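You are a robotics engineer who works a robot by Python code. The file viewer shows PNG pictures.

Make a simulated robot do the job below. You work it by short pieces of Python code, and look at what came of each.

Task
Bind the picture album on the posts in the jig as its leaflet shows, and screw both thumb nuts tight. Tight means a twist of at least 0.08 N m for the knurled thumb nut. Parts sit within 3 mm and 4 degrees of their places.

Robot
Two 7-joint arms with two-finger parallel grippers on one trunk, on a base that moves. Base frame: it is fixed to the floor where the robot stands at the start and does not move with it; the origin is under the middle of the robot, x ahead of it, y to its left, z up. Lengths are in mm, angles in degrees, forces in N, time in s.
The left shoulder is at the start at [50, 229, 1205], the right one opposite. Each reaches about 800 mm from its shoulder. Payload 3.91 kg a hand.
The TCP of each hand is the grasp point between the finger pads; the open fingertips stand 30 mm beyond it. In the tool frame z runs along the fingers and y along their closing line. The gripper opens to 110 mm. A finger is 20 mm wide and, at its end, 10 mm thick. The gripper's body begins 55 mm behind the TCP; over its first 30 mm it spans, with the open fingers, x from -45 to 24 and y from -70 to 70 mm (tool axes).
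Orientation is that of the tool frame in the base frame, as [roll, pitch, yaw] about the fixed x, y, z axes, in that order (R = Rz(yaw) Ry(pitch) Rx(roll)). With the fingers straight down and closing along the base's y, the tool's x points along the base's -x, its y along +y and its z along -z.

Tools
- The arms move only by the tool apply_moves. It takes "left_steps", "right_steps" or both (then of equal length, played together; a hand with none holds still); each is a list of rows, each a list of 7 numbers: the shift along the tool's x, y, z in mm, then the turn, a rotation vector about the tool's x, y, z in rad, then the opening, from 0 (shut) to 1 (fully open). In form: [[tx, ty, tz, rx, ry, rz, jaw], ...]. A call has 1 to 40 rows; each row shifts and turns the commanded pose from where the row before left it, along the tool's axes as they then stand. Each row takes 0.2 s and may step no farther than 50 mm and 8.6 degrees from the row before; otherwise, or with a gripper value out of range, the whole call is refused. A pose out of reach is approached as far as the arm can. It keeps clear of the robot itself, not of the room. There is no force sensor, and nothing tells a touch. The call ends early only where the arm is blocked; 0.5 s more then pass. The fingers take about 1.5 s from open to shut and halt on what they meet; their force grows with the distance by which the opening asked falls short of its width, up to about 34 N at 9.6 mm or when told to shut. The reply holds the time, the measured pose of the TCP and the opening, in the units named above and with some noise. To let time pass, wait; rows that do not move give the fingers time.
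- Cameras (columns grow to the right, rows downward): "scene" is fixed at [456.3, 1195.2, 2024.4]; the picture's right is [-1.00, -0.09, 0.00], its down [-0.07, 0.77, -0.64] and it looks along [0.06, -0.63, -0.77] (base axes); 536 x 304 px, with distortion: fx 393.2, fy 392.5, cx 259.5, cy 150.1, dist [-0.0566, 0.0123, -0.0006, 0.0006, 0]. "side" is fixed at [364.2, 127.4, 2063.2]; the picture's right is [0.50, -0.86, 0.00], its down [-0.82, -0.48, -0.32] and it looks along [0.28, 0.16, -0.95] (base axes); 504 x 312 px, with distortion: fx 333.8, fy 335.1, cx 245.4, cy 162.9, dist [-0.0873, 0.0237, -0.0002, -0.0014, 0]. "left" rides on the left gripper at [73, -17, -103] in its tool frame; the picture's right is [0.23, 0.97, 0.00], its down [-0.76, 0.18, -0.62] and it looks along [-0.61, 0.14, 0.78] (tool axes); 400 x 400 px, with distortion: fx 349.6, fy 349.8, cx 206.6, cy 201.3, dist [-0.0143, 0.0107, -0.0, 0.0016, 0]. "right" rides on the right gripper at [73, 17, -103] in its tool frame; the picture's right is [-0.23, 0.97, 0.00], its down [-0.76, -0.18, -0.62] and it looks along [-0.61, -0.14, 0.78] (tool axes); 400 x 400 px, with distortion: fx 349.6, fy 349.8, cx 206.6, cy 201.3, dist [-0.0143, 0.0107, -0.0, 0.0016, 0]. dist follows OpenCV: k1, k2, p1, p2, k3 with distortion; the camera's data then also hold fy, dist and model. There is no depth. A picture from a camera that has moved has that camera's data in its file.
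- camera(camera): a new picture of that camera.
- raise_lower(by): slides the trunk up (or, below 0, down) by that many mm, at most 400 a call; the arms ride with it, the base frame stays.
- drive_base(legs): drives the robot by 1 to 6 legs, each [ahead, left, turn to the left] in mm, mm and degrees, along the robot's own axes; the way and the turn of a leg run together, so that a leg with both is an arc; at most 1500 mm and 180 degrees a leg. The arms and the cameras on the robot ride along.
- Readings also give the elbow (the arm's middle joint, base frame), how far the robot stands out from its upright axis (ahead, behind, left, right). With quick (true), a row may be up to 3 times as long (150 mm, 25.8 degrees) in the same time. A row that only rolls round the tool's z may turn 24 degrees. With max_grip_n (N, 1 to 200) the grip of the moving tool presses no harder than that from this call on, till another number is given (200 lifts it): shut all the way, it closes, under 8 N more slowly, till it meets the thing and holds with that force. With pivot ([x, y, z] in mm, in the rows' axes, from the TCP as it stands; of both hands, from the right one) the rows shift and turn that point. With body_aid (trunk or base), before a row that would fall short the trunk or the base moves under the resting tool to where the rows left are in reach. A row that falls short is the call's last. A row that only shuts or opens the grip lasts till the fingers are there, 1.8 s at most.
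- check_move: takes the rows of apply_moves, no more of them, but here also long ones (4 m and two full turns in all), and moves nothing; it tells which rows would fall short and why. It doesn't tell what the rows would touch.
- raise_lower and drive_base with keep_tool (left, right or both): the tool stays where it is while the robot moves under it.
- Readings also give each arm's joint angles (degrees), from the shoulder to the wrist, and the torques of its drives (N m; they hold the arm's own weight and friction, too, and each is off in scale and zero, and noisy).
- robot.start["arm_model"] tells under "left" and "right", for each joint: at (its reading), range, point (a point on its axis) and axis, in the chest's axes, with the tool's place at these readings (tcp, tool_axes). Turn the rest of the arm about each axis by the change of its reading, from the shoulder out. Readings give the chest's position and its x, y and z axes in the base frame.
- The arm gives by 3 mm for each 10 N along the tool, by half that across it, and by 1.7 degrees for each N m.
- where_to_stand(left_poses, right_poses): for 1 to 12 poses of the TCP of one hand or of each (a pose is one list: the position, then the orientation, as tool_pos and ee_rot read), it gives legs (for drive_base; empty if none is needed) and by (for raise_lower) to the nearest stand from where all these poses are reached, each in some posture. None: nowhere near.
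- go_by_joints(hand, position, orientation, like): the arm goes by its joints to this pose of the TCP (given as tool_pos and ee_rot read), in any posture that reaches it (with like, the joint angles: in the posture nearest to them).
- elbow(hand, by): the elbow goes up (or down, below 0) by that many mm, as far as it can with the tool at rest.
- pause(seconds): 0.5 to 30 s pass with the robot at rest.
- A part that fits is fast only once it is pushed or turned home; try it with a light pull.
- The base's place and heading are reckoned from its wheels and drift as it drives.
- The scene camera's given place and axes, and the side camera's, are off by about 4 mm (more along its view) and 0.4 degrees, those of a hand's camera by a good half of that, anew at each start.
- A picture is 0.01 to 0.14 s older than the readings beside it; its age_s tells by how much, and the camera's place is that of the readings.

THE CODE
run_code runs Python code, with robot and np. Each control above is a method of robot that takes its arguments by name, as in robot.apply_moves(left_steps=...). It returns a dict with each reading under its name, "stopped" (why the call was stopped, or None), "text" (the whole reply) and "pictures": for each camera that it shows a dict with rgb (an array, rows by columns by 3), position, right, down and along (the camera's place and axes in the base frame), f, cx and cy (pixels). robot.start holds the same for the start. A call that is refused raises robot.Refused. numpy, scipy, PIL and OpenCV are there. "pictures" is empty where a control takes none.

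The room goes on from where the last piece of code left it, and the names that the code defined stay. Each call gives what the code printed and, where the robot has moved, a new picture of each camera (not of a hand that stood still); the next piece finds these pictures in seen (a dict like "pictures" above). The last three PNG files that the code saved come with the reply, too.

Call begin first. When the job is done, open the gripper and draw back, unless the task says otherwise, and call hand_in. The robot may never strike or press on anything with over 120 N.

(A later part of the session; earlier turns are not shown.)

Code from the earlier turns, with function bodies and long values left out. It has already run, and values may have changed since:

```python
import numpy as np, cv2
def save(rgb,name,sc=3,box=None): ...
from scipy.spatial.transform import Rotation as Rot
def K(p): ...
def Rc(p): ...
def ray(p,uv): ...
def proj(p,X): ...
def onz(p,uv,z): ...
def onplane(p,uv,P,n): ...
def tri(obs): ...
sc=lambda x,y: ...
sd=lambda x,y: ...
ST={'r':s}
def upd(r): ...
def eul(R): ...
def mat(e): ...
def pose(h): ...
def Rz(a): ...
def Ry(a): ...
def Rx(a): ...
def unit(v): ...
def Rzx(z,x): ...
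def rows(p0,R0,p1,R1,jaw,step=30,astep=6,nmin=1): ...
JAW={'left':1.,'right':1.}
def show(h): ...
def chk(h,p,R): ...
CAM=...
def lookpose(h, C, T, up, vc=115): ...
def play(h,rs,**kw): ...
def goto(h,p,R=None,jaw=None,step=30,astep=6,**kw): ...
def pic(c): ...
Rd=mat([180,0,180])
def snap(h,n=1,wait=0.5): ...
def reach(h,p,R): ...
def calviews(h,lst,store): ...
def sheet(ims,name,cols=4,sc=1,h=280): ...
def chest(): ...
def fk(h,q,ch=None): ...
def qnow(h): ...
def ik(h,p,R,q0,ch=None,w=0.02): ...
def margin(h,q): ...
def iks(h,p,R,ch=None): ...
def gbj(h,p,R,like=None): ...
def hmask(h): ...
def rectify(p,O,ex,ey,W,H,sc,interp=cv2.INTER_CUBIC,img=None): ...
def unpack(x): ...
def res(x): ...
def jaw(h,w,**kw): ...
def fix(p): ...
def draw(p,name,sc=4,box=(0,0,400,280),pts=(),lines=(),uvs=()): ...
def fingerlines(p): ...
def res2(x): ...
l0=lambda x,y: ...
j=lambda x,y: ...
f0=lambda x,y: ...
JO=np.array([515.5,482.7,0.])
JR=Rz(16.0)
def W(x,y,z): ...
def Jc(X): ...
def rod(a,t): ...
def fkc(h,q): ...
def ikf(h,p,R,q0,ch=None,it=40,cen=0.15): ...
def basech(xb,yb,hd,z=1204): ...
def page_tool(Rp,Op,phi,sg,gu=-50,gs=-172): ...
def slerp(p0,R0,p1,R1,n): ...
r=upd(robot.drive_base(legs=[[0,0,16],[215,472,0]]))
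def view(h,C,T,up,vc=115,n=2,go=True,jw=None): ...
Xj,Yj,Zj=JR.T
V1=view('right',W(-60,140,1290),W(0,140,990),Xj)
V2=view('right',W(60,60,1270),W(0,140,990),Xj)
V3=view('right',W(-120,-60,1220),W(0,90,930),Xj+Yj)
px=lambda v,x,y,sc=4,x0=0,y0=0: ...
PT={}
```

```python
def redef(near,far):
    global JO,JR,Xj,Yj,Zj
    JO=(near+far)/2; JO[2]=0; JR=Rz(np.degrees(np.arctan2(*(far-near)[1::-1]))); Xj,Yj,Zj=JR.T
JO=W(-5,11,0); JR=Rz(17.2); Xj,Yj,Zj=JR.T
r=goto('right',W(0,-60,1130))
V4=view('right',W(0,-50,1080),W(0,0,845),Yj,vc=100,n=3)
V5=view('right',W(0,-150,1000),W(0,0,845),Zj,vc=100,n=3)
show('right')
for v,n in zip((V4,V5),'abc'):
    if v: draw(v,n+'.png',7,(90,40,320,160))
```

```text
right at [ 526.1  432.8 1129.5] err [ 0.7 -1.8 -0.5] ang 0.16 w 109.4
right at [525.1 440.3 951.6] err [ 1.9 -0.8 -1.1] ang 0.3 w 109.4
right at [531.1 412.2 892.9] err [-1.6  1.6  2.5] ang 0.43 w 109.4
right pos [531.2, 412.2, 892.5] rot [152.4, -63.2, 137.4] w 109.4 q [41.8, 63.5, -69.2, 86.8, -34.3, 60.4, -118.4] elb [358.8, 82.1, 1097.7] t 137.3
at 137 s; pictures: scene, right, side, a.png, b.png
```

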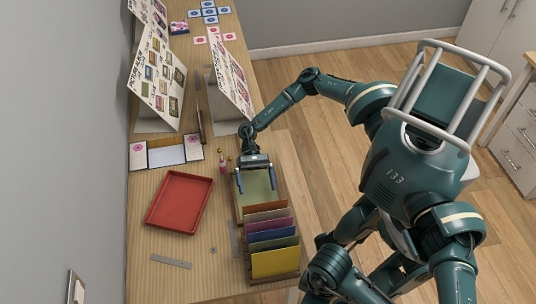

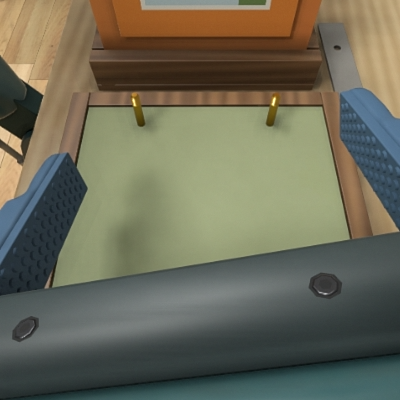

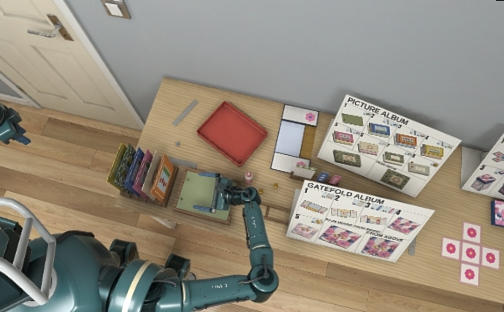

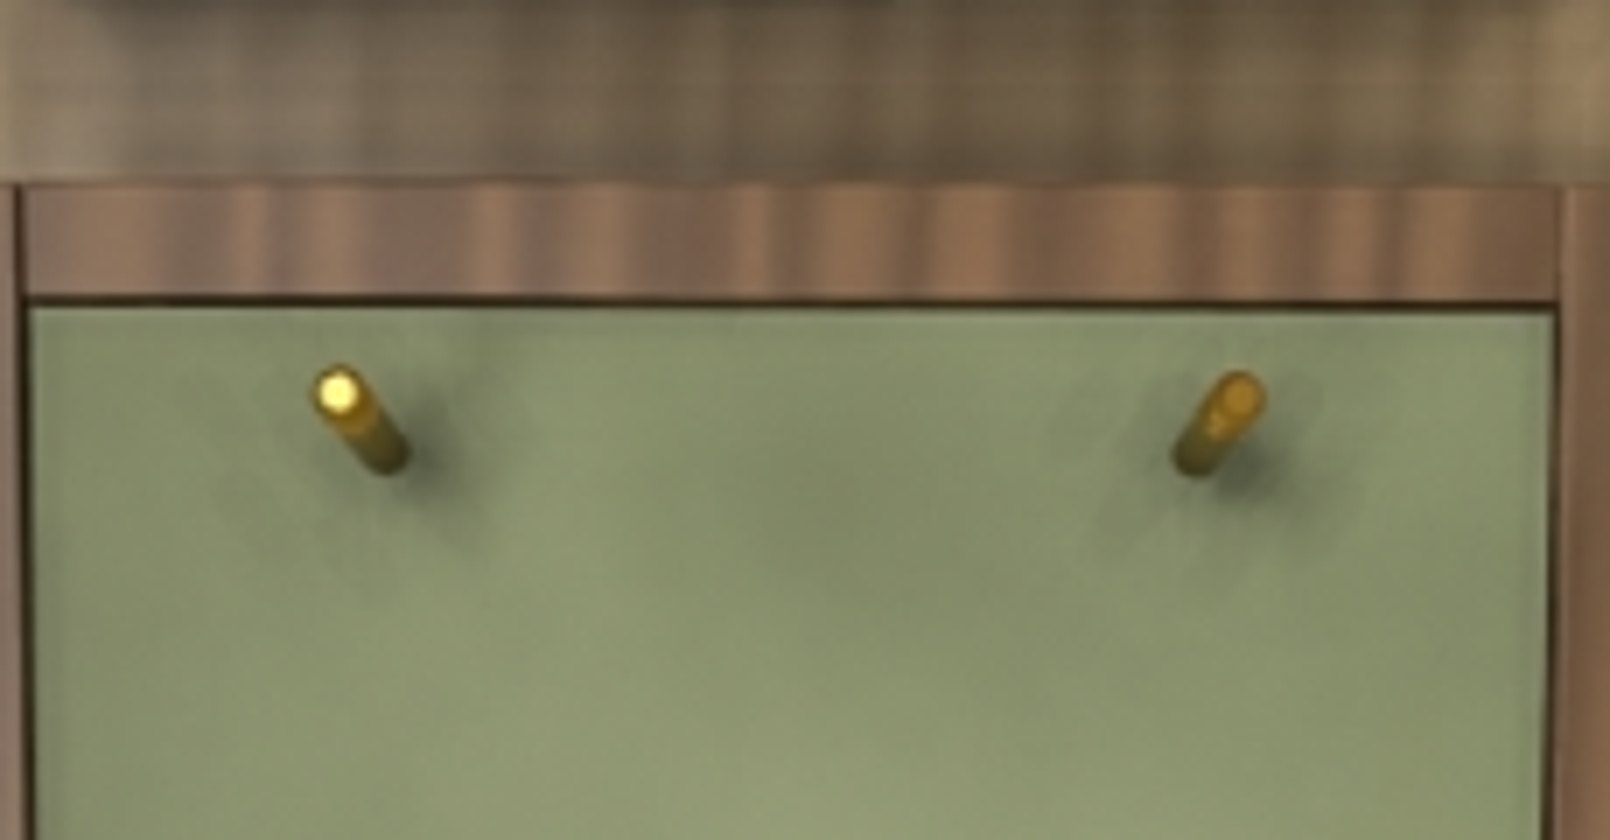

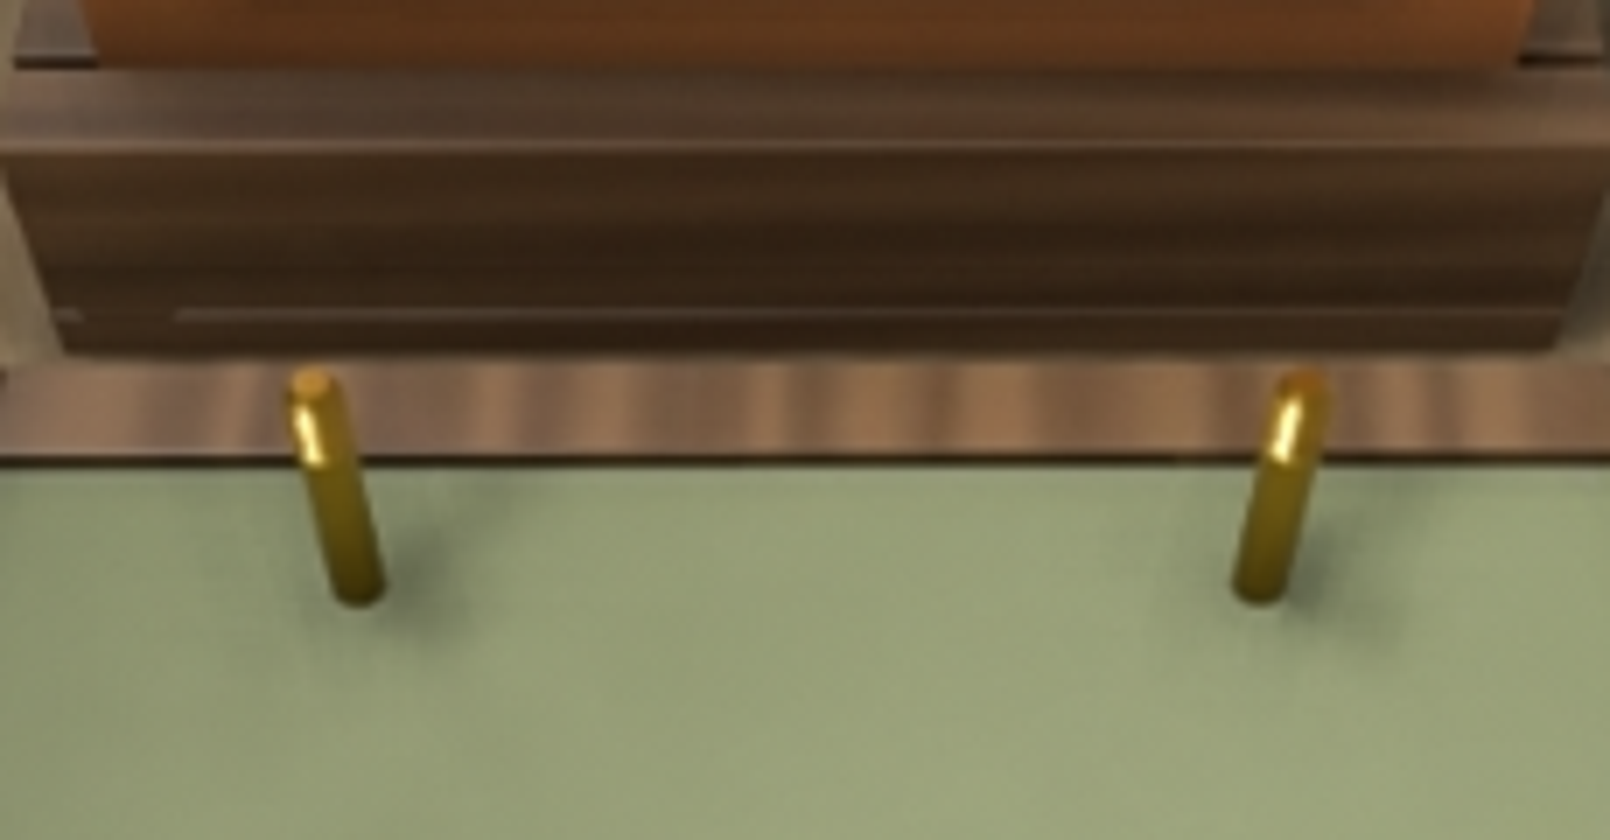

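```python
a=lambda x,y:px(V4,x,y,7,90,40); b=lambda x,y:px(V5,x,y,7,90,40)
tn,e1=tri([a(338,391),b(312,382),px(V1,1240,709)]); tf,e2=tri([a(1240,396),b(1306,382),px(V1,1238,449),px(V2,1448,230)])
bn,e3=tri([a(386,452),b(360,587)]); bf,e4=tri([a(1197,454),b(1258,585)])
print(Jc(tn),Jc(tf),Jc(bn),Jc(bf),e1,e2,e3,e4,np.linalg.norm(tn-tf),np.linalg.norm(bn-bf))
tn2=tri([a(338,391),b(312,382)])[0]; tf2=tri([a(1240,396),b(1306,382)])[0]; print(Jc(tn2),Jc(tf2),np.linalg.norm(tn2-tf2))
redef(tn2.copy(),tf2.copy()); print(JO,eul(JR))
print('cover corners',Jc(onz(*a(30,310),bn[2])),Jc(onz(*a(1552,315),bn[2])))
for n in PT: print(n,Jc(PT[n][0]),Jc(PT[n][1]))
r=goto('right',W(0,-100,1000))
V6=view('right',W(-20,-260,1060),W(100,-300,803),Xj+.3*Yj,vc=110,n=2)
show('right')
if V6: draw(V6,'a.png')
```

```text
[-40.6   1.2 851.1] [ 40.2   1.3 850.4] [-40.6   1.  826.6] [ 39.8   0.9 826.7] [0.2 0.2 0. ] [0.6 0.4 0.8 1.2] [0.2 0.2] [0.3 0.3] 80.7595674682246 80.40379024287556
[-40.6   1.2 851.2] [ 39.7   0.8 851.4] 80.27400875272666
[507.  492.7   0. ] [ 0.   0.  16.9]
cover corners [-75.4  13.5 826.6] [ 74.9  14.  826.6]
yellow [ 72.1 228.  998.2] [-73.5 228.3 996.7]
green [  74.8  198.5 1003. ] [ -75.4  198.4 1002.5]
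blue [ 72.1 163.1 999.5] [-72.9 163.4 996.3]
pink [ 72.3 131.1 998.8] [-73.  130.6 998.1]
cream [ 72.7  99.1 998.5] [-72.7  98.3 997.7]
orange [ 72.9  66.7 998.8] [-72.7  65.4 996.3]
right at [ 535.5  398.3 1001.1] err [-0.5  1.3  1.1] ang 0.25 w 109.4
right at [599.6 220.  936.1] err [ 0.2 -1.1 -2.9] ang 0.43 w 109.4
right pos [599.5, 219.8, 936.0] rot [148.4, -37.5, 64.4] w 109.4 q [43.8, 96.0, -76.0, 118.6, -153.1, 23.0, 30.9] elb [267.5, 11.0, 1220.3] t 142.3
at 142 s; pictures: scene, right, side, a.png
```

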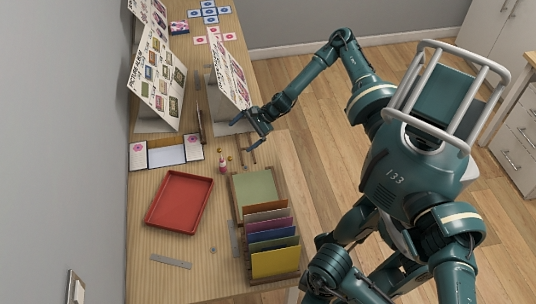

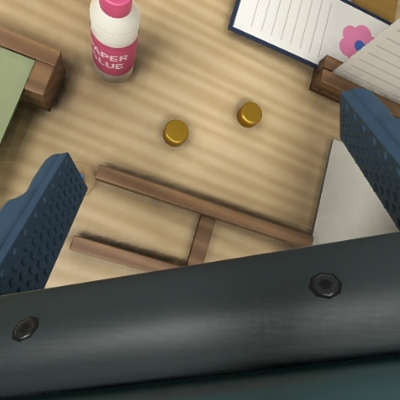

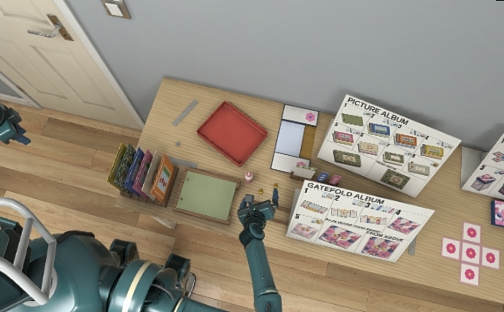

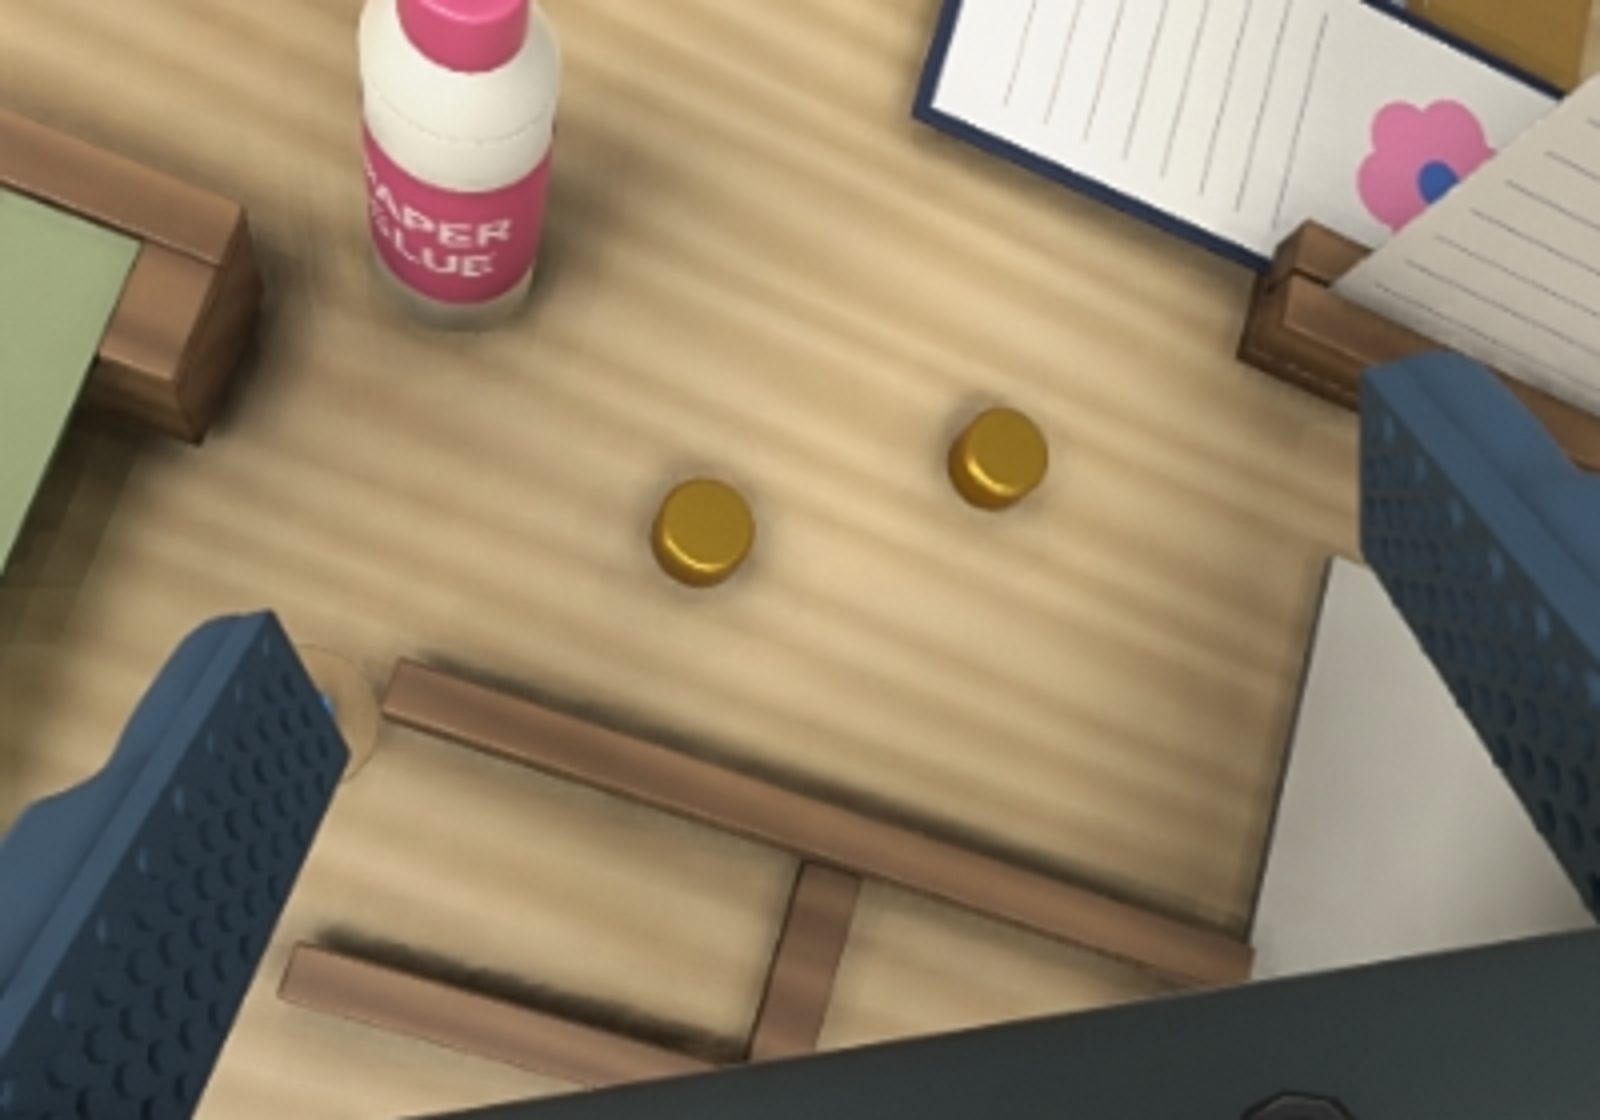

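```python
for n,uv,z in [('gate base rear left',(1332,557),801),('bottle',(452,280),802),('nut',(706,522),810),('nut',(1003,450),810),('H',(392,688),808),('H2',(290,970),808),('jig corner',(246,210),827),('jig wall end',(177,380),827),('wall foot',(200,443),800),('cover corner',(140,243),827),('card rack',(1240,355),800)]:
    print(n,Jc(onz(*px(V6,*uv),z)))
print(Jc(tri([px(V6,246,210),px(V6,246,210)])[0]) if 0 else '')
def boxpts(x0,x1,y0,y1,z0,z1,d=9):
    xs,ys,zs=[np.linspace(a,b,int(np.ceil((b-a)/d))+1) for a,b in ((x0,x1),(y0,y1),(z0,z1))]
    G=np.array(np.meshgrid(xs,ys,zs)).reshape(3,-1).T
    m=np.isin(G[:,0],[x0,x1])|np.isin(G[:,1],[y0,y1])|np.isin(G[:,2],[z0,z1]); return G[m]
def gpts(h,w):
    cy=17 if h=='right' else -17; a=np.linspace(0,6.28,20)
    d={'finger':np.vstack([boxpts(-10,10,*sorted((sg*w/2,sg*(w/2+10))),0,30,5) for sg in (1,-1)]+[boxpts(-10,10,*sorted((sg*w/2,sg*(w/2+15))),-55,0,5) for sg in (1,-1)]),
       'body':boxpts(-45,24,-57,57,-104,-55,5),'cam':boxpts(52,104,cy-24,cy+24,-140,-92),
       'wrist':np.vstack([np.c_[r*np.cos(a),r*np.sin(a),np.full(20,z)] for z,r in [(-110,38),(-125,39),(-140,39),(-155,42),(-170,52),(-190,55),(-210,52),(-230,30)]])}
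    return d
PY={'orange':66,'cream':98.7,'pink':130.9,'blue':163.3,'green':198.4,'yellow':228.2}
INRACK=set(PY); STACK=[827.]
def obst():
    o={'table':(-127,560,-2500,256,760,800),'jig':(-87,87,-204,25,800,827.5),'stack':(-75,75,-192,14,800,STACK[0]),'rack':(-83,83,52,245,800,825),'bottle':(85,125,-250,-210,800,905),'H':(-35,36,-410,-232,800,811),
       'tray':(130,380,-210,50,800,825),'cards':(150,185,-600,-365,800,900)}
    for n in INRACK: o[n]=(-75,75,PY[n]-(2 if n in('cream','green') else 4),PY[n]+2,800,1003 if n=='green' else 999)
    return o
def sdbox(P,b):
    lo=np.array(b[0::2]);hi=np.array(b[1::2]); d=np.maximum(lo-P,P-hi); return np.linalg.norm(np.maximum(d,0),axis=1)+np.minimum(d.max(1),0)
def sdleaf(P,bl,br,tl,back):
    # triangular prism: leaflet face plus what is under it
    bl,br,tl=map(np.array,(bl,br,tl)); e=unit(br-bl); up=unit(tl-bl); n=np.cross(e,up); n*=np.sign(n[2]); f=unit(np.cross([0,0,1.],e)); f*=np.sign(f@up)
    Q=P-bl; d=np.c_[Q@n,-(Q@e),Q@e-np.linalg.norm(br-bl),Q@f-back,P[:,2]-tl[2]]
    return np.where(d.max(1)>0,np.linalg.norm(np.maximum(d,0),axis=1),d.max(1))
LEAF={'gate':[(-72,-412,800),(-72,-835,800),(80,-412,1062),190],'leaf2':[(268,-470,800),(200,-888,800),(418,-495,1060),190]}
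def clear(h,p,R,w,extra=None,skip=(),top=3,arm=None):
    G=gpts(h,w)
    if extra is not None: G['held']=extra
    out=[]; O=obst()
    Ps={g:Jc(P@R.T+p) for g,P in G.items()}
    if arm is not None: Ps['forearm']=Jc(np.linspace(arm,p-190*R[:,2],25))
    for g,P in Ps.items():
        rad=45 if g=='forearm' else 0
        for n,b in O.items():
            if n in skip or (g,n) in skip: continue
            out.append((round(float(sdbox(P,b).min()-rad),1),g,n))
        for n,L in LEAF.items(): out.append((round(float(sdleaf(P,*L).min()-rad),1),g,n))
    return sorted(out)[:top]
def pathclear(h,p,R,w,extra=None,skip=(),n=12,start=None):
    p0,R0=start if start else pose(h); best={}
    for pp,RR in slerp(p0,R0,np.array(p,float),R,n):
        for d,g,o in clear(h,pp,RR,w,extra,skip): best[(g,o)]=min(best.get((g,o),1e9),d)
    return sorted((d,*k) for k,d in best.items())[:3]
def RpR(): return JR@np.array([[-1,0,0],[0,0,-1],[0,-1,0.]]).T
A=page_tool(RpR(),W(0,162,810),25,1,-45,-168); print(Jc(A[0]),clear('right',*A,16,top=5))
for zh,th in [(856,8),(840,8),(835,9)]:
    B=page_tool(JR@Rx(-th),W(0,0,zh),25,1,-45,-168); print(Jc(B[0]),clear('right',*B,4,top=5))
for sg,q7 in ((1,60),(-1,-120)):
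    A=page_tool(RpR(),W(0,162,810),25,sg,-45,-168); B=page_tool(JR@Rx(-8),W(0,0,840),25,sg,-45,-168)
    q,e=ikf('right',*A,[88,8,-96,67,-68,97,q7]); print(q,e)
    for p,R in slerp(A[0]+[0,0,60],A[1],B[0]+[0,0,100],B[1],6)+[B]:
        q,e=ikf('right',p,R,q,it=15); print('  ',q,round(e,1))
```

```text
gate base rear left [ 118.9 -412.9  801. ]
bottle [ 101.1 -226.2  802. ]
nut [  72. -283.  810.]
nut [ 107.6 -333.2  810. ]
H [  24.8 -241.4  808. ]
H2 [ -24.8 -241.4  808. ]
jig corner [  86.8 -197.2  827. ]
jig wall end [  56.3 -197.5  827. ]
wall foot [  56.2 -196.8  800. ]
cover corner [  75.1 -185.   827. ]
card rack [ 154.9 -381.4  800. ]

[ 45. 162. 978.] [(4.7, 'finger', 'blue'), (6.1, 'finger', 'pink'), (11.4, 'finger', 'green'), (19.8, 'body', 'green'), (23.3, 'body', 'blue')]
[ -45.  -166.4  879.4] [(10.1, 'body', 'jig'), (21.0, 'body', 'H'), (26.0, 'body', 'stack'), (28.5, 'body', 'table'), (34.5, 'finger', 'jig')]
[ -45.  -166.4  863.4] [(5.1, 'body', 'H'), (8.1, 'body', 'jig'), (12.5, 'body', 'table'), (18.5, 'finger', 'jig'), (19.0, 'finger', 'stack')]
[ -45.  -165.9  861.3] [(4.3, 'body', 'H'), (8.3, 'body', 'jig'), (11.2, 'body', 'table'), (16.3, 'finger', 'jig'), (16.8, 'finger', 'stack')]
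[  89.4    2.5 -100.9   59.5  -64.2   94.4   55.6] 2.8327766084759705e-11
   [ 101.2   16.5 -102.9   90.7  -77.2   87.    49.8] 0.0
   [ 104.1   31.1 -107.8  117.1 -102.1   77.    43.9] 0.0
   [  99.2   51.8 -113.1  136.5 -136.6   67.3   30.8] 0.0
   [  78.2   79.8 -106.8  140.3 -164.    36.7    5.4] 14.1
   [  91.1   92.6 -129.3  125.8 -140.   -12.7  -54.1] 0.0
   [  76.    88.1 -119.1  102.3 -164.   -53.3  -51.4] 3.4
   [  61.2   72.8 -121.1   85.7 -150.9  -61.7  -69. ] 0.0
[  88.3    2.7  -98.9   59.5  -66.1   95.4 -123.9] 3.955348976265802e-11
   [  99.6   16.8 -100.9   90.7  -78.8   88.6 -129.9] 0.0
   [ 103.3   31.3 -106.9  117.1 -102.5   77.7 -136.3] 0.0
   [ 102.4   50.9 -116.5  136.5 -136.4   65.8 -147.5] 0.0
   [  85.1   79.3 -114.1  140.3 -164.    36.4 -172. ] 19.8
   [ 122.1   98.1 -147.   124.9 -164.   -14.7 -172. ] 142.9
   [ 101.8   87.6 -144.5  102.1 -164.   -54.3 -172. ] 204.8
   [  48.2   74.8 -103.7   86.  -157.8  -59.5 -172. ] 254.1
at 142 s; pictures: none, as the robot has not moved
```

```python
PHI,SG,GU,GS=25,-1,-45,-164
def ptool(Rp,Op): return page_tool(Rp,Op,PHI,SG,GU,GS)
gp,gR=ptool(np.eye(3),np.zeros(3))
PAGEPTS=(boxpts(-75,75,-186,14,-1,3,12)-gp)@gR
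def hang(tcpJ,spin,tilt=0):
    Rp=JR@Rx(tilt)@Rz(spin)@JR.T@RpR(); return W(*tcpJ),Rp@gR
def chain(h,wps,start=None,step=40,astep=8):
    p0,R0=start if start else pose(h); out=[]
    for p,R in wps: out+=rows(p0,R0,np.array(p,float),R,JAW[h],step,astep); p0,R0=np.array(p,float),R
    return out
def chkpath(h,wps): return robot.check_move(**{h+'_steps':chain(h,wps,step=400,astep=60)})['text']
def simpath(h,wps,q,w=4,extra=None,start=None,skip=()):
    p0,R0=start if start else pose(h)
    for p,R in wps:
        m=99
        for pp,RR in slerp(p0,R0,p,R,5): q,e=ikf(h,pp,RR,q,it=12); m=min(m,margin(h,q))
        print(Jc(p),q.round(),round(e,1),round(m),pathclear(h,p,R,w,extra,skip,6,(p0,R0))[:2]); p0,R0=p,R
def toJig(y): return [hang((10,y,1195),0),hang((10,(y-60)/2,1195),-45),hang((10,-70,1180),-90),hang((0,-130,1130),-135,10),hang((-20,-190,1060),-180,30),hang((-45,-200,990),-180,60),ptool(JR@Rx(-8),W(0,-25,880))]
y=PY['blue']; A=hang((45,y,979),0)
q,e=ikf('right',*A,[88,8,-96,67,-68,97,-120]); print(q)
INRACK.discard('blue')
simpath('right',[hang((45,y,1020),0)]+toJig(y),q,4,PAGEPTS,A)
INRACK.add('blue')
wps=[(W(0,-200,1080),pose('right')[1]),hang((10,-70,1180),-90),hang((10,50,1150),-45),hang((45,y,1100),0)]
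simpath('right',wps,qnow('right'),110)
print(chkpath('right',wps+[A,hang((45,y,1020),0)]+toJig(y)))
```

```text
[  88.4    2.5  -98.9   59.3  -66.    95.5 -123.9]
[  45.   163.3 1020. ] [  93.    3.  -99.   60.  -62.   98. -123.] 0.0 17 [(-10.3, 'held', 'rack'), (7.8, 'held', 'table')]
[  10.   163.3 1195. ] [ 113.    4.  -96.   63.  -45.  108. -116.] 0.0 7 [(25.7, 'finger', 'green'), (26.3, 'finger', 'pink')]
[  10.    51.6 1195. ] [ 118.   33. -101.   88.  -42.   92.  -80.] 0.0 11 [(18.0, 'held', 'cream'), (18.0, 'held', 'orange')]
[  10.  -70. 1180.] [118.  60. -99. 104. -55.  84. -45.] 0.0 26 [(5.6, 'held', 'orange'), (10.5, 'held', 'cream')]
[  -0. -130. 1130.] [108.  81. -93. 118. -70.  70.  -6.] 0.0 26 [(17.7, 'held', 'orange'), (52.4, 'held', 'cream')]
[ -20. -190. 1060.] [ 91.  96. -90. 122. -74.  55.  28.] 0.0 22 [(77.8, 'held', 'jig'), (78.3, 'held', 'stack')]
[ -45. -200.  990.] [  77.   99. -104.  110.  -21.   44.  -23.] 0.0 23 [(70.7, 'held', 'jig'), (71.2, 'held', 'stack')]
[ -45.  -187.4  902.8] [  51.   81. -102.   90.   19.   60.  -58.] 0.0 37 [(10.0, 'held', 'bottle'), (37.6, 'body', 'jig')]
[  -0. -200. 1080.] [  56.   97.  -57.  138. -125.   52.   19.] 0.0 6 [(74.7, 'finger', 'bottle'), (76.1, 'finger', 'gate')]
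[  10.  -70. 1180.] [ 84.  56. -55. 104. -69. 101. -36.] 0.0 11 [(175.4, 'finger', 'orange'), (188.0, 'finger', 'bottle')]
[  10.   50. 1150.] [ 96.  35. -78.  92. -59.  98. -72.] 0.0 15 [(119.6, 'finger', 'cream'), (121.9, 'finger', 'orange')]
[  45.   163.3 1100. ] [ 100.    3.  -95.   59.  -57.  105. -121.] 0.0 10 [(68.0, 'finger', 'green'), (69.6, 'finger', 'cream')]
every row is in reach
at 142 s; pictures: scene, side
```

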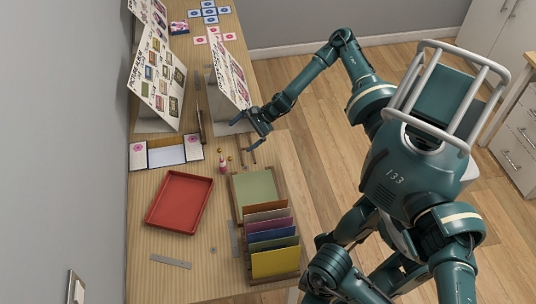

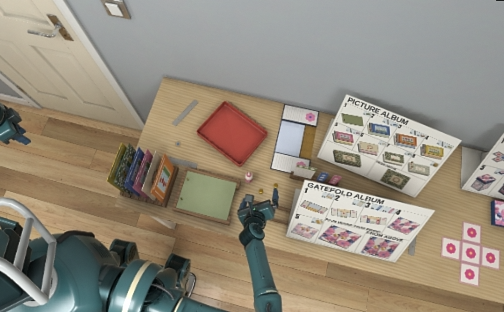

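```python
def follow(h,wps,step=30,astep=6,**kw):
    r=play(h,chain(h,wps,step=step,astep=astep),**kw); p,R=wps[-1]; p1,R1=pose(h)
    print(h,'J',Jc(p1),'err',JR.T@(p1-p),'ang',round(np.degrees(Rot.from_matrix(R.T@R1).magnitude()),2),'w',r[h+'_gripper_width'],'q',qnow(h).round())
    return r
def perr(h,p,R):
    p1,R1=pose(h); return JR.T@(p1-p),JR.T@np.degrees(Rot.from_matrix(R1@R.T).as_rotvec())
def settle(h,p,R,tol=0.3,atol=0.12,n=4,vb=True):
    for i in range(n):
        upd(robot.pause(seconds=0.5)); e,a=perr(h,p,R)
        if vb: print('  settle',np.round(e,2).tolist(),np.round(a,2).tolist())
        if np.linalg.norm(e)<tol and np.linalg.norm(a)<atol: break
        play(h,chain(h,[(p,R)]))
    return e,a
follow('right',wps)
jaw('right',40)
p,R=hang((45,y,1060),0); follow('right',[(p,R)]); settle('right',p,R)
v=fix(snap('right',2))
draw(v,'a.png',lines=[[PT[n][0],PT[n][1]] for n in PT])
```

```text
right J [  47.8  161.  1098.5] err [ 2.8 -2.3 -1.5] ang 0.48 w 109.4 q [  97.    3.  -90.   58.  -62.  108. -120.]
right J [  44.3  164.9 1058.9] err [-0.7  1.6 -1.1] ang 0.28 w 40.1 q [  94.    3.  -92.   60.  -65.  104. -120.]
  settle [-0.89, 1.4, -1.0] [-0.18, -0.1, 0.19]
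  settle [1.47, -0.47, 0.0] [-0.18, -0.1, 0.19]
  settle [-0.11, -0.19, 0.9] [0.36, -0.2, -0.27]
  settle [-0.78, 1.06, 0.5] [-0.09, 0.4, 0.34]
at 156 s; pictures: scene, right, side, a.png
```

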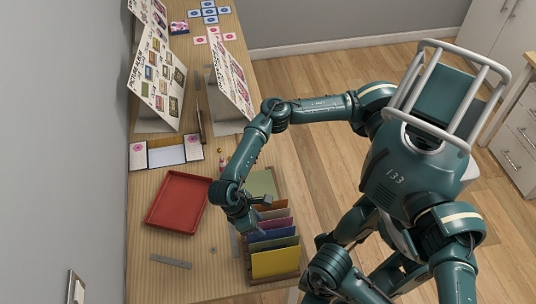

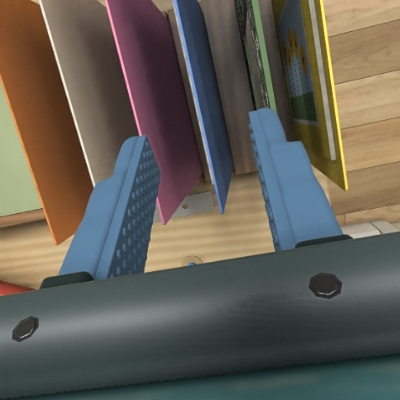

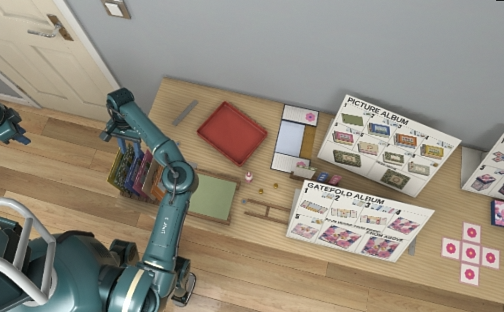

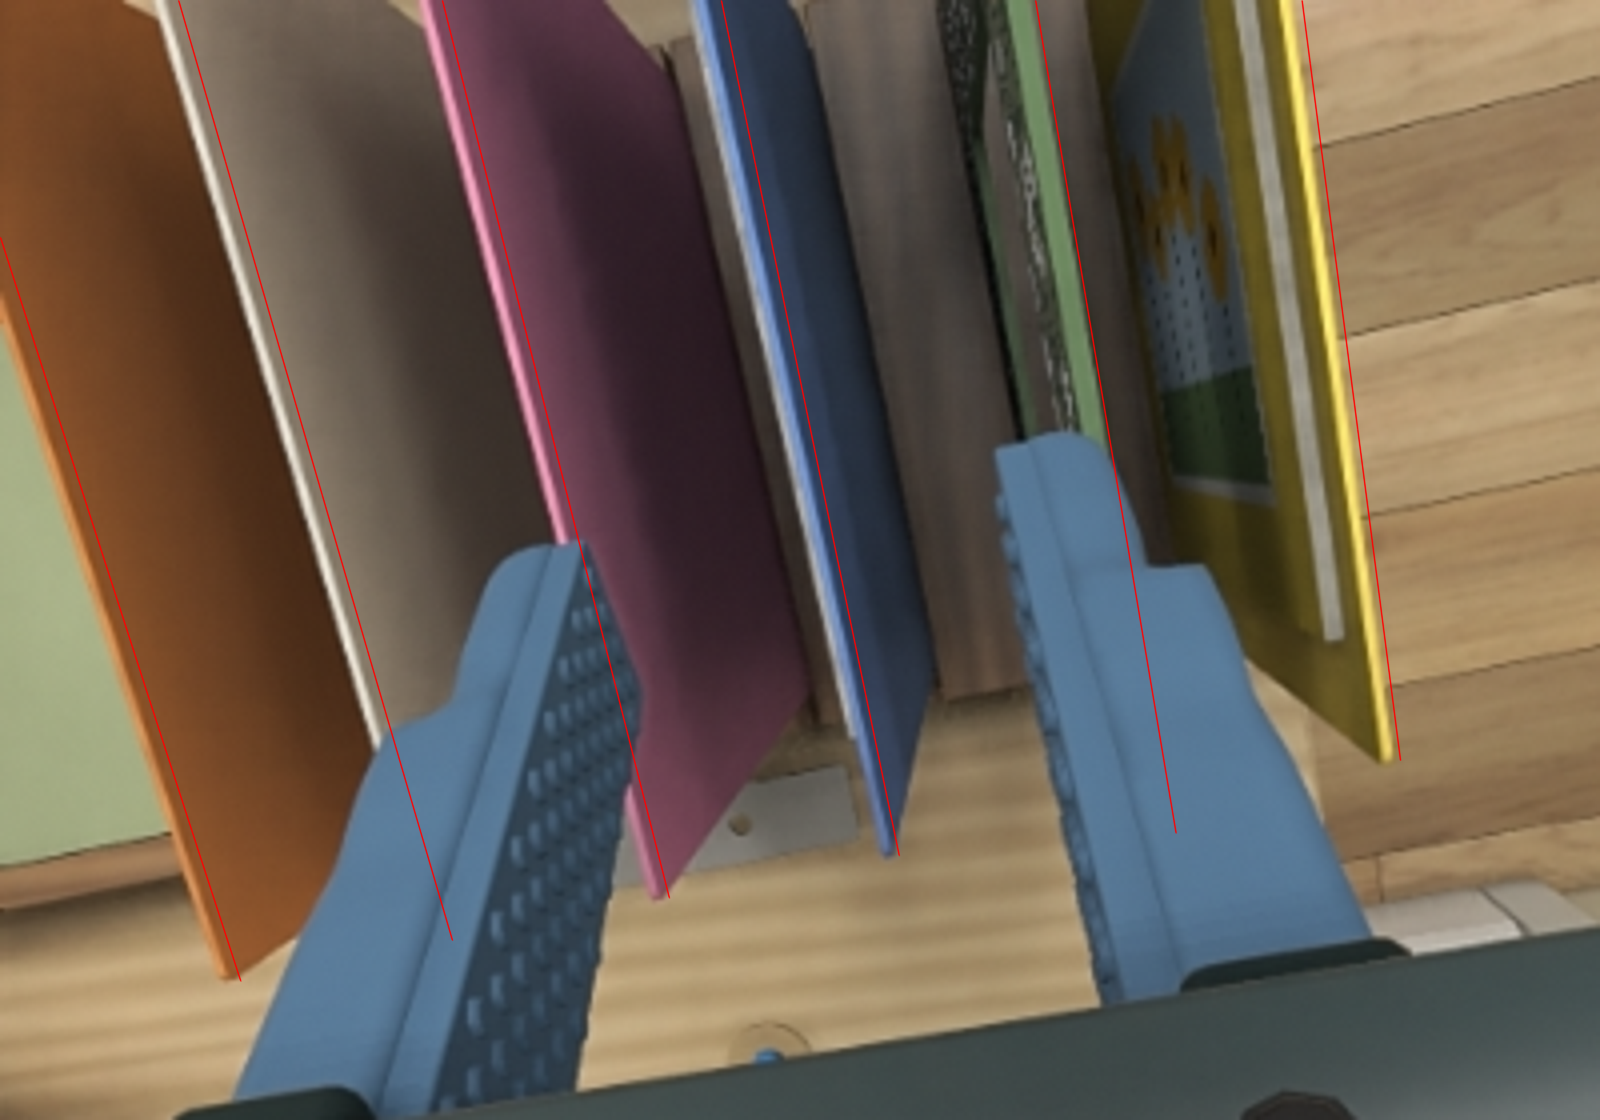

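```python
for uv in [(707,5),(800,440),(887,853)]: print(Jc(onz(*px(v,*uv),998)))
jaw('right',17)
y=160.8
follow('right',[hang((45,y,1035),0)])
v=fix(snap('right',1)); draw(v,'a.png',3,(50,0,350,280))
follow('right',[hang((45,y,979),0)],step=10)
v=fix(snap('right',1)); draw(v,'b.png',3,(50,0,350,280)); print(Jc(pose('right')[0]))
```

```text
[-33.5 161.6 998. ]
[ 17.2 161.6 998. ]
[ 71.9 161.4 998. ]
right J [  47.2  158.4 1035.7] err [ 2.2 -2.4  0.7] ang 0.48 w 17.2 q [  92.    4.  -92.   61.  -66.  102. -121.]
right J [ 45.3 162.4 977.6] err [ 0.3  1.6 -1.4] ang 0.11 w 17.2 q [  86.    3.  -95.   60.  -70.   97. -123.]
[ 45.2 162.9 977.8]
at 160 s; pictures: scene, right, side, a.png, b.png
```

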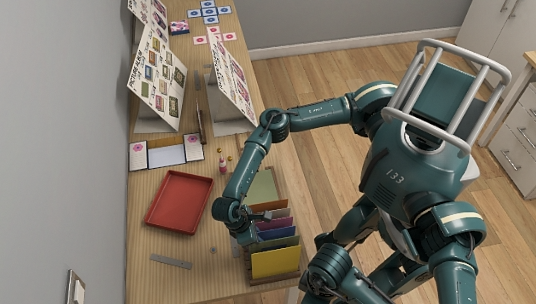

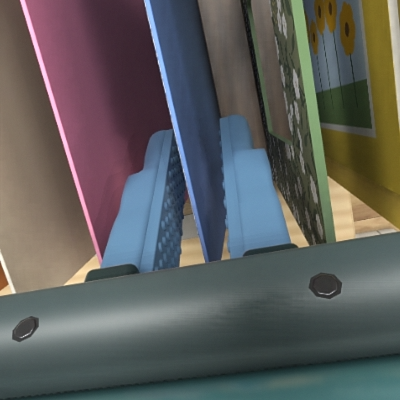

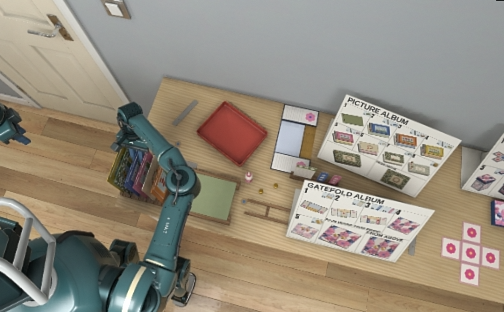

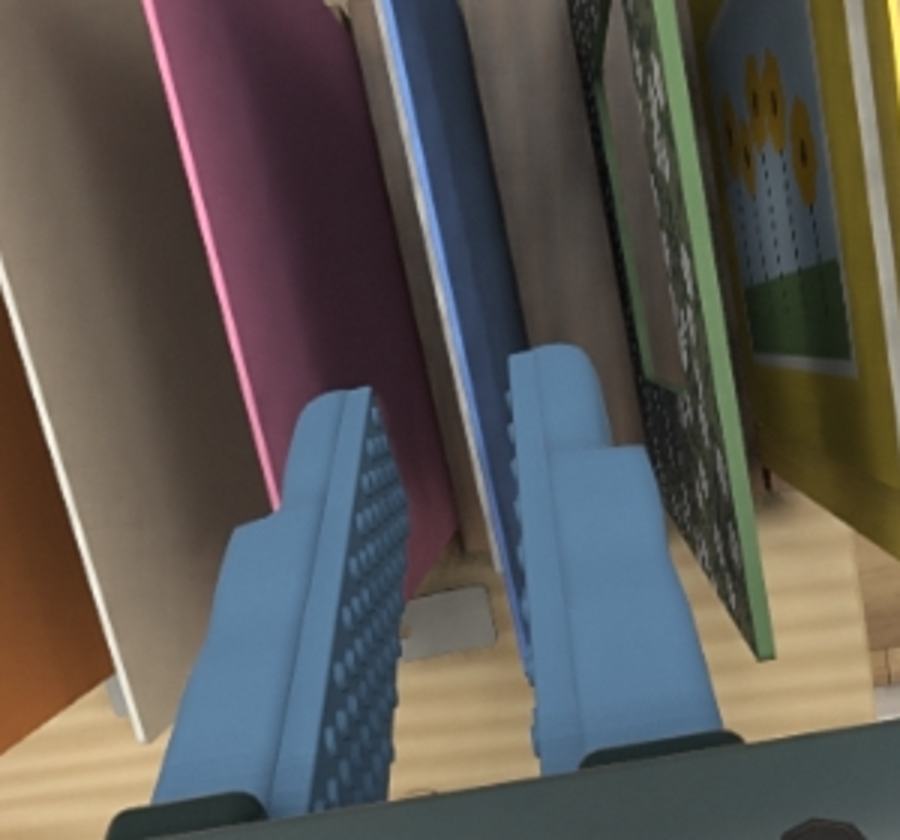

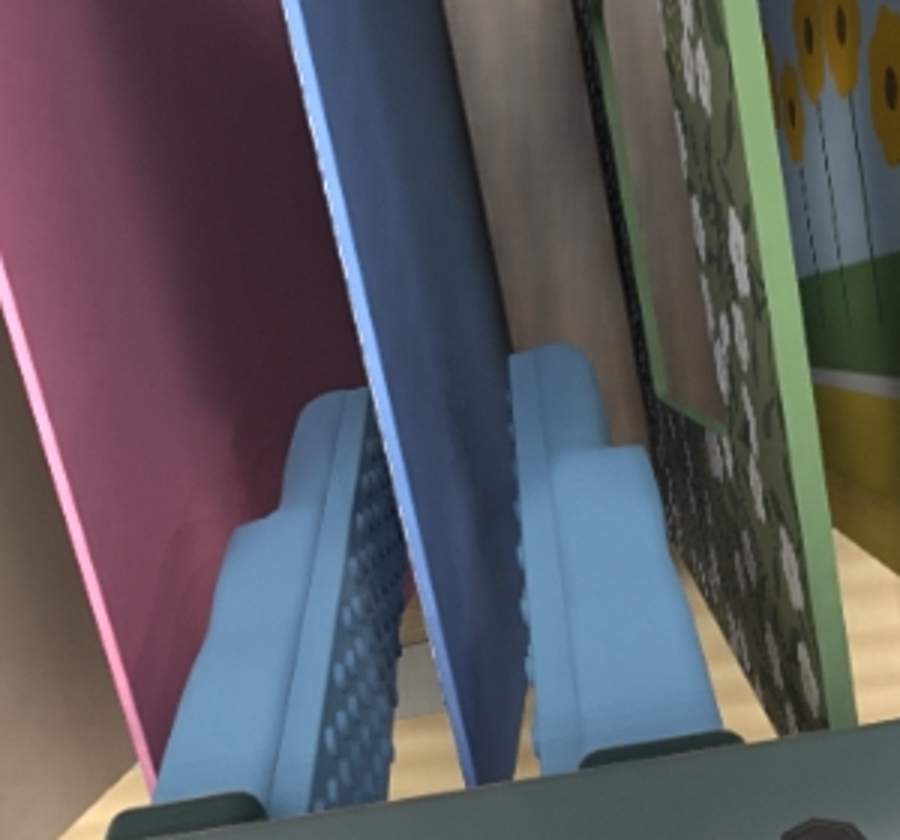

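```python
def edgeY(v):
    # centre of the green cover's top edge, on several rows
    out=[]
    for row in (20,100,180):
        ln=v['rgb'][row,270:360].astype(float); g=np.clip(ln[:,1]-ln[:,2]-30,0,None)*(ln[:,1]>ln[:,0]+15)*(ln[:,1]>130)
        out.append(Jc(onz(v,(270+(g*np.arange(90)).sum()/g.sum(),row),1003))[1])
    return np.mean(out)
np.set_printoptions(precision=2)
def small(h,d,rot=(0,0,0),n=1,**kw):
    R=pose(h)[1]; t=R.T@JR@np.array(d,float)/n; rv=R.T@JR@np.radians(rot)/n
    return play(h,[[*map(float,t),*map(float,rv),JAW[h]]]*n,**kw)
print(Jc(pose('right')[0]),edgeY(v))
for d in [0,0,-.5,-.5,-.5,-.5,0,.5,.5,-.5,-.5]:
    small('right',(0,d,0)); p1=Jc(pose('right')[0]); v=fix(snap('right',1)); print(d,p1,Jc(pose('right')[0]),ST['r']['right_ee_rot'],round(edgeY(v),2),Jc(chest()[0]))
```

```text
[ 45.24 162.9  977.8 ] 196.45382271464348
0 [ 45.24 162.9  977.9 ] [ 45.33 162.87 977.9 ] [179.9, -25.0, -163.0] 196.45 [-414.52  149.46 1206.9 ]
0 [ 45.33 162.87 977.9 ] [ 45.33 162.87 977.9 ] [179.9, -25.0, -163.0] 196.46 [-414.52  149.46 1206.9 ]
-0.5 [ 44.14 162.71 978.7 ] [ 44.2  162.58 978.7 ] [179.9, -25.0, -163.0] 197.27 [-414.52  149.46 1206.9 ]
-0.5 [ 44.2  162.58 978.7 ] [ 44.2  162.58 978.7 ] [179.9, -25.0, -163.0] 197.33 [-414.52  149.46 1206.9 ]
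-0.5 [ 44.4  160.12 977.9 ] [ 44.4  160.12 977.8 ] [179.9, -25.0, -163.0] 196.19 [-414.52  149.46 1206.9 ]
-0.5 [ 44.4  160.12 977.8 ] [ 44.42 160.22 977.9 ] [179.8, -24.9, -163.0] 196.25 [-414.52  149.46 1206.9 ]
0 [ 44.42 160.22 977.9 ] [ 44.42 160.22 977.9 ] [179.8, -24.9, -163.0] 196.27 [-414.52  149.46 1206.9 ]
0.5 [ 44.56 161.01 979.  ] [ 44.66 160.98 979.  ] [179.8, -24.9, -163.0] 196.87 [-414.52  149.46 1206.9 ]
0.5 [ 44.63 160.89 979.  ] [ 44.63 160.89 979.  ] [179.8, -24.9, -163.0] 196.78 [-414.52  149.46 1206.9 ]
-0.5 [ 44.66 160.98 979.  ] [ 44.66 160.98 979.  ] [179.8, -24.9, -163.0] 196.82 [-414.52  149.46 1206.9 ]
-0.5 [ 44.66 160.98 979.  ] [ 44.66 160.98 979.  ] [179.8, -24.9, -163.0] 196.72 [-414.52  149.46 1206.9 ]
at 169 s; pictures: scene, side
```

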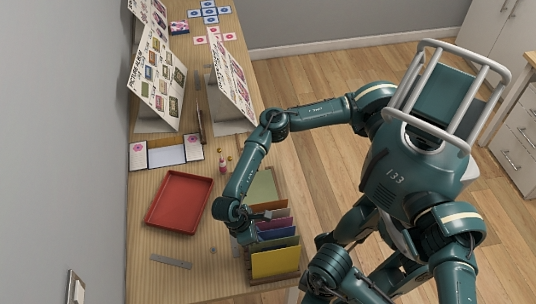

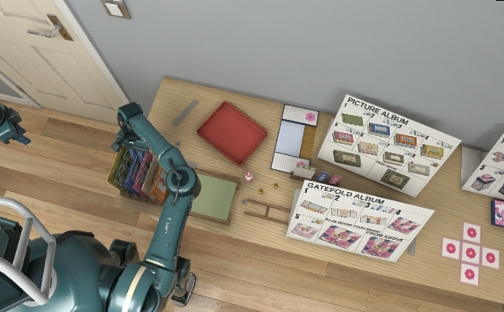

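```python
np.set_printoptions(precision=1)
print(jaw('right',0)); upd(robot.pause(seconds=0.5)); print(ST['r']['right_gripper_width'],ST['r']['right_joint torques'])
small('right',(0,0,45),n=9); print(Jc(pose('right')[0]),ST['r']['right_gripper_width'],ST['r']['right_joint torques'])
```

```text
3.1
2.9 [16.22, 0.51, 5.4, -0.25, 0.11, 0.52, 0.11]
[  43.6  159.8 1023.8] 2.9 [16.91, -1.15, 6.0, -0.39, 0.45, 0.29, -0.12]
at 173 s; pictures: scene, right, side
```

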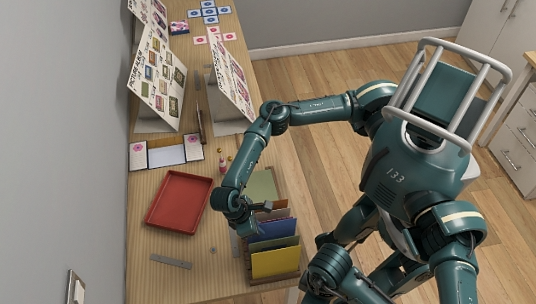

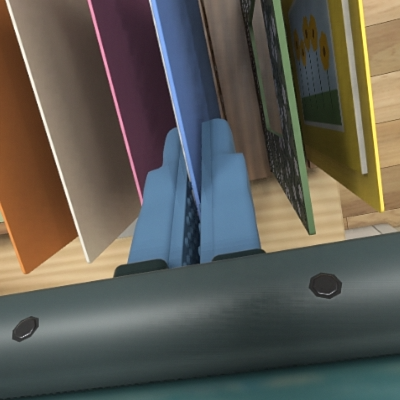

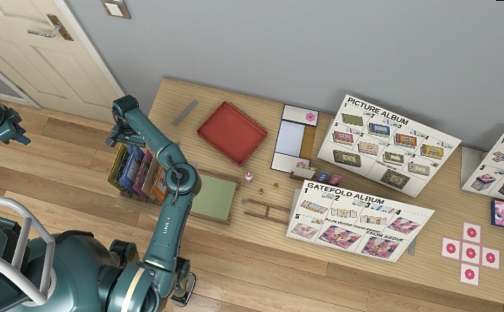

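```python
INRACK.discard('blue')
CMD={h:pose(h) for h in CAM}
def resync(h): CMD[h]=pose(h)
_play0=play
def play(h,rs,**kw):
    for i in range(0,len(rs),40):
        r=upd(robot.apply_moves(**{h+'_steps':rs[i:i+40]},**kw))
        p,R=CMD[h]
        for w in rs[i:i+40]: p=p+R@np.array(w[:3]); R=R@Rot.from_rotvec(w[3:6]).as_matrix()
        CMD[h]=(p,R); p1,R1=pose(h)
        if r.get('stopped') or np.linalg.norm(p1-p)>12 or 'short' in r['text']:
            print('!! OFF',JR.T@(p1-p),[l for l in r['text'].split('\n') if 'short' in l or 'stop' in l or 'block' in l]); resync(h); r['off']=True; break
    return r
def follow(h,wps,step=30,astep=6,vb=True,**kw):
    r=play(h,chain(h,wps,CMD[h],step=step,astep=astep),**kw); e,a=perr(h,*wps[-1])
    if vb: print(h,'J',Jc(pose(h)[0]),'err',e,'ang',np.round(a,2).tolist(),'w',r[h+'_gripper_width'],'q',qnow(h).round())
    return r
def goto(h,p,R=None,jaw=None,**kw):
    if jaw is not None: JAW[h]=jaw
    return follow(h,[(np.array(p,float),CMD[h][1] if R is None else R)],**kw)
def small(h,d,rot=(0,0,0),n=1,**kw):
    p,R=CMD[h]; return play(h,rows(p,R,p+JR@np.array(d,float),Rot.from_rotvec(JR@np.radians(rot)).as_matrix()@R,JAW[h],nmin=n),**kw)
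_gbj0=gbj
def gbj(h,p,R,like=None):
    r=_gbj0(h,p,R,like); CMD[h]=(np.array(p,float),R); return r
def toJig(y): return [hang((10,y,1205),0),hang((10,(y-80)/2,1205),-30),hang((10,-80,1200),-80),hang((0,-140,1140),-130,10),hang((-20,-190,1060),-180,30),hang((-45,-200,990),-180,60),ptool(JR@Rx(-8),W(0,-20,885))]
wp=toJig(160.3); print(chkpath('right',wp))
r=follow('right',wp[:1],step=20)
if not r.get('off'): r=follow('right',wp[1:4],step=25,astep=5)
```

```text
every row is in reach
right J [   8.7  160.6 1205. ] err [-1.3  0.3  0. ] ang [0.18, 0.3, 0.02] w 2.9 q [ 114.    4.  -96.   63.  -44.  110. -116.]
right J [  -0.9 -140.  1140.8] err [-0.9  0.   0.8] ang [0.21, 0.03, -0.03] w 2.9 q [ 128.   80. -114.  115.  -64.   70.  -15.]
at 181 s; pictures: scene, right, side
```

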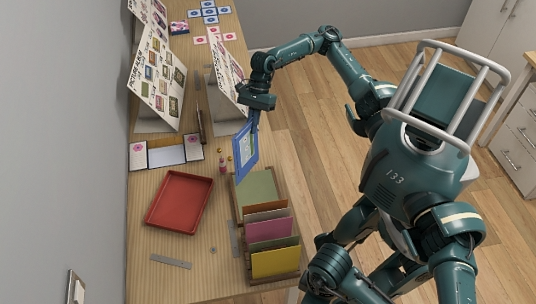

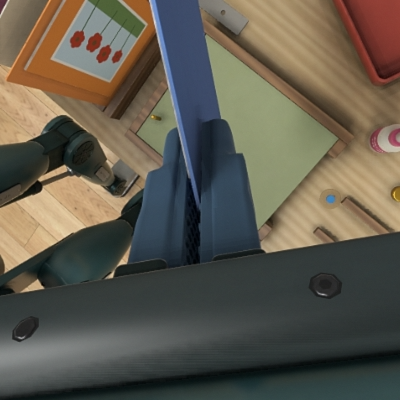

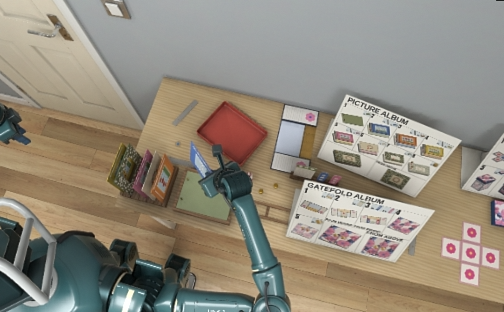

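```python
r=follow('right',wp[4:],step=25,astep=5)
OBS=lookpose('left',W(0,5,1055),W(0,0,851),Yj,vc=85)
print(Jc(OBS[0]),eul(JR.T@OBS[1]),clear('left',*OBS,110))
print(Jc(pose('left')[0]),qnow('left'))
JAW['left']=1.
wl=[(W(-60,250,1170),JR@Rz(-60)@Rd),(W(0,60,1140),JR@Rz(-90)@Rd),(OBS[0]+[0,0,170],OBS[1]),OBS]
simpath('left',wl,qnow('left'),110)
print(chkpath('left',wl))
```

```text
right J [ -45.1 -180.8  907.9] err [-0.1  1.6  0.1] ang [-0.23, 0.08, -0.23] w 2.9 q [  80.   79. -135.   92.   27.   61.  -64.]
[ -0.2 -32.8 933.3] [-175.5  -18.3   76.1] [(60.4, 'cam', 'orange'), (61.8, 'finger', 'orange'), (69.5, 'finger', 'jig')]
[ -34.9  449.8 1190. ] [ 117.8   64.9  -90.   110.8  110.8 -108.9    9.2]
[ -60.  250. 1170.] [118.  36. -92. 115. 117. -94.  20.] 0.0 9 [(140.4, 'finger', 'green'), (144.1, 'finger', 'yellow')]
[  -0.   60. 1140.] [110.  -1. -92.  78. 110. -92. -10.] 0.0 22 [(111.0, 'finger', 'orange'), (114.2, 'finger', 'cream')]
[  -0.2  -32.8 1103.3] [ 105.  -23.  -96.   37.  102. -109.  -34.] 101.7 0 [(99.7, 'finger', 'orange'), (112.6, 'finger', 'cream')]
[ -0.2 -32.8 933.3] [  79.  -23.  -97.   36.   79. -100.  -32.] 114.2 0 [(60.4, 'cam', 'orange'), (61.8, 'finger', 'orange')]
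left hand would fall short: row 3, 4 (row 3: joint 2 at its end (1 is at the shoulder); short by 32.0 mm and 7.0 degrees; no clear posture reaches the last pose from here; it does with the base 0.0 mm ahead and -100.0 to the left; it does with the tool turned by [-10.0, -11.0, -3.0] degrees about the base axes; with body_aid the robot looks for a place from which the rows are in reach)
at 186 s; pictures: scene, right, side
```

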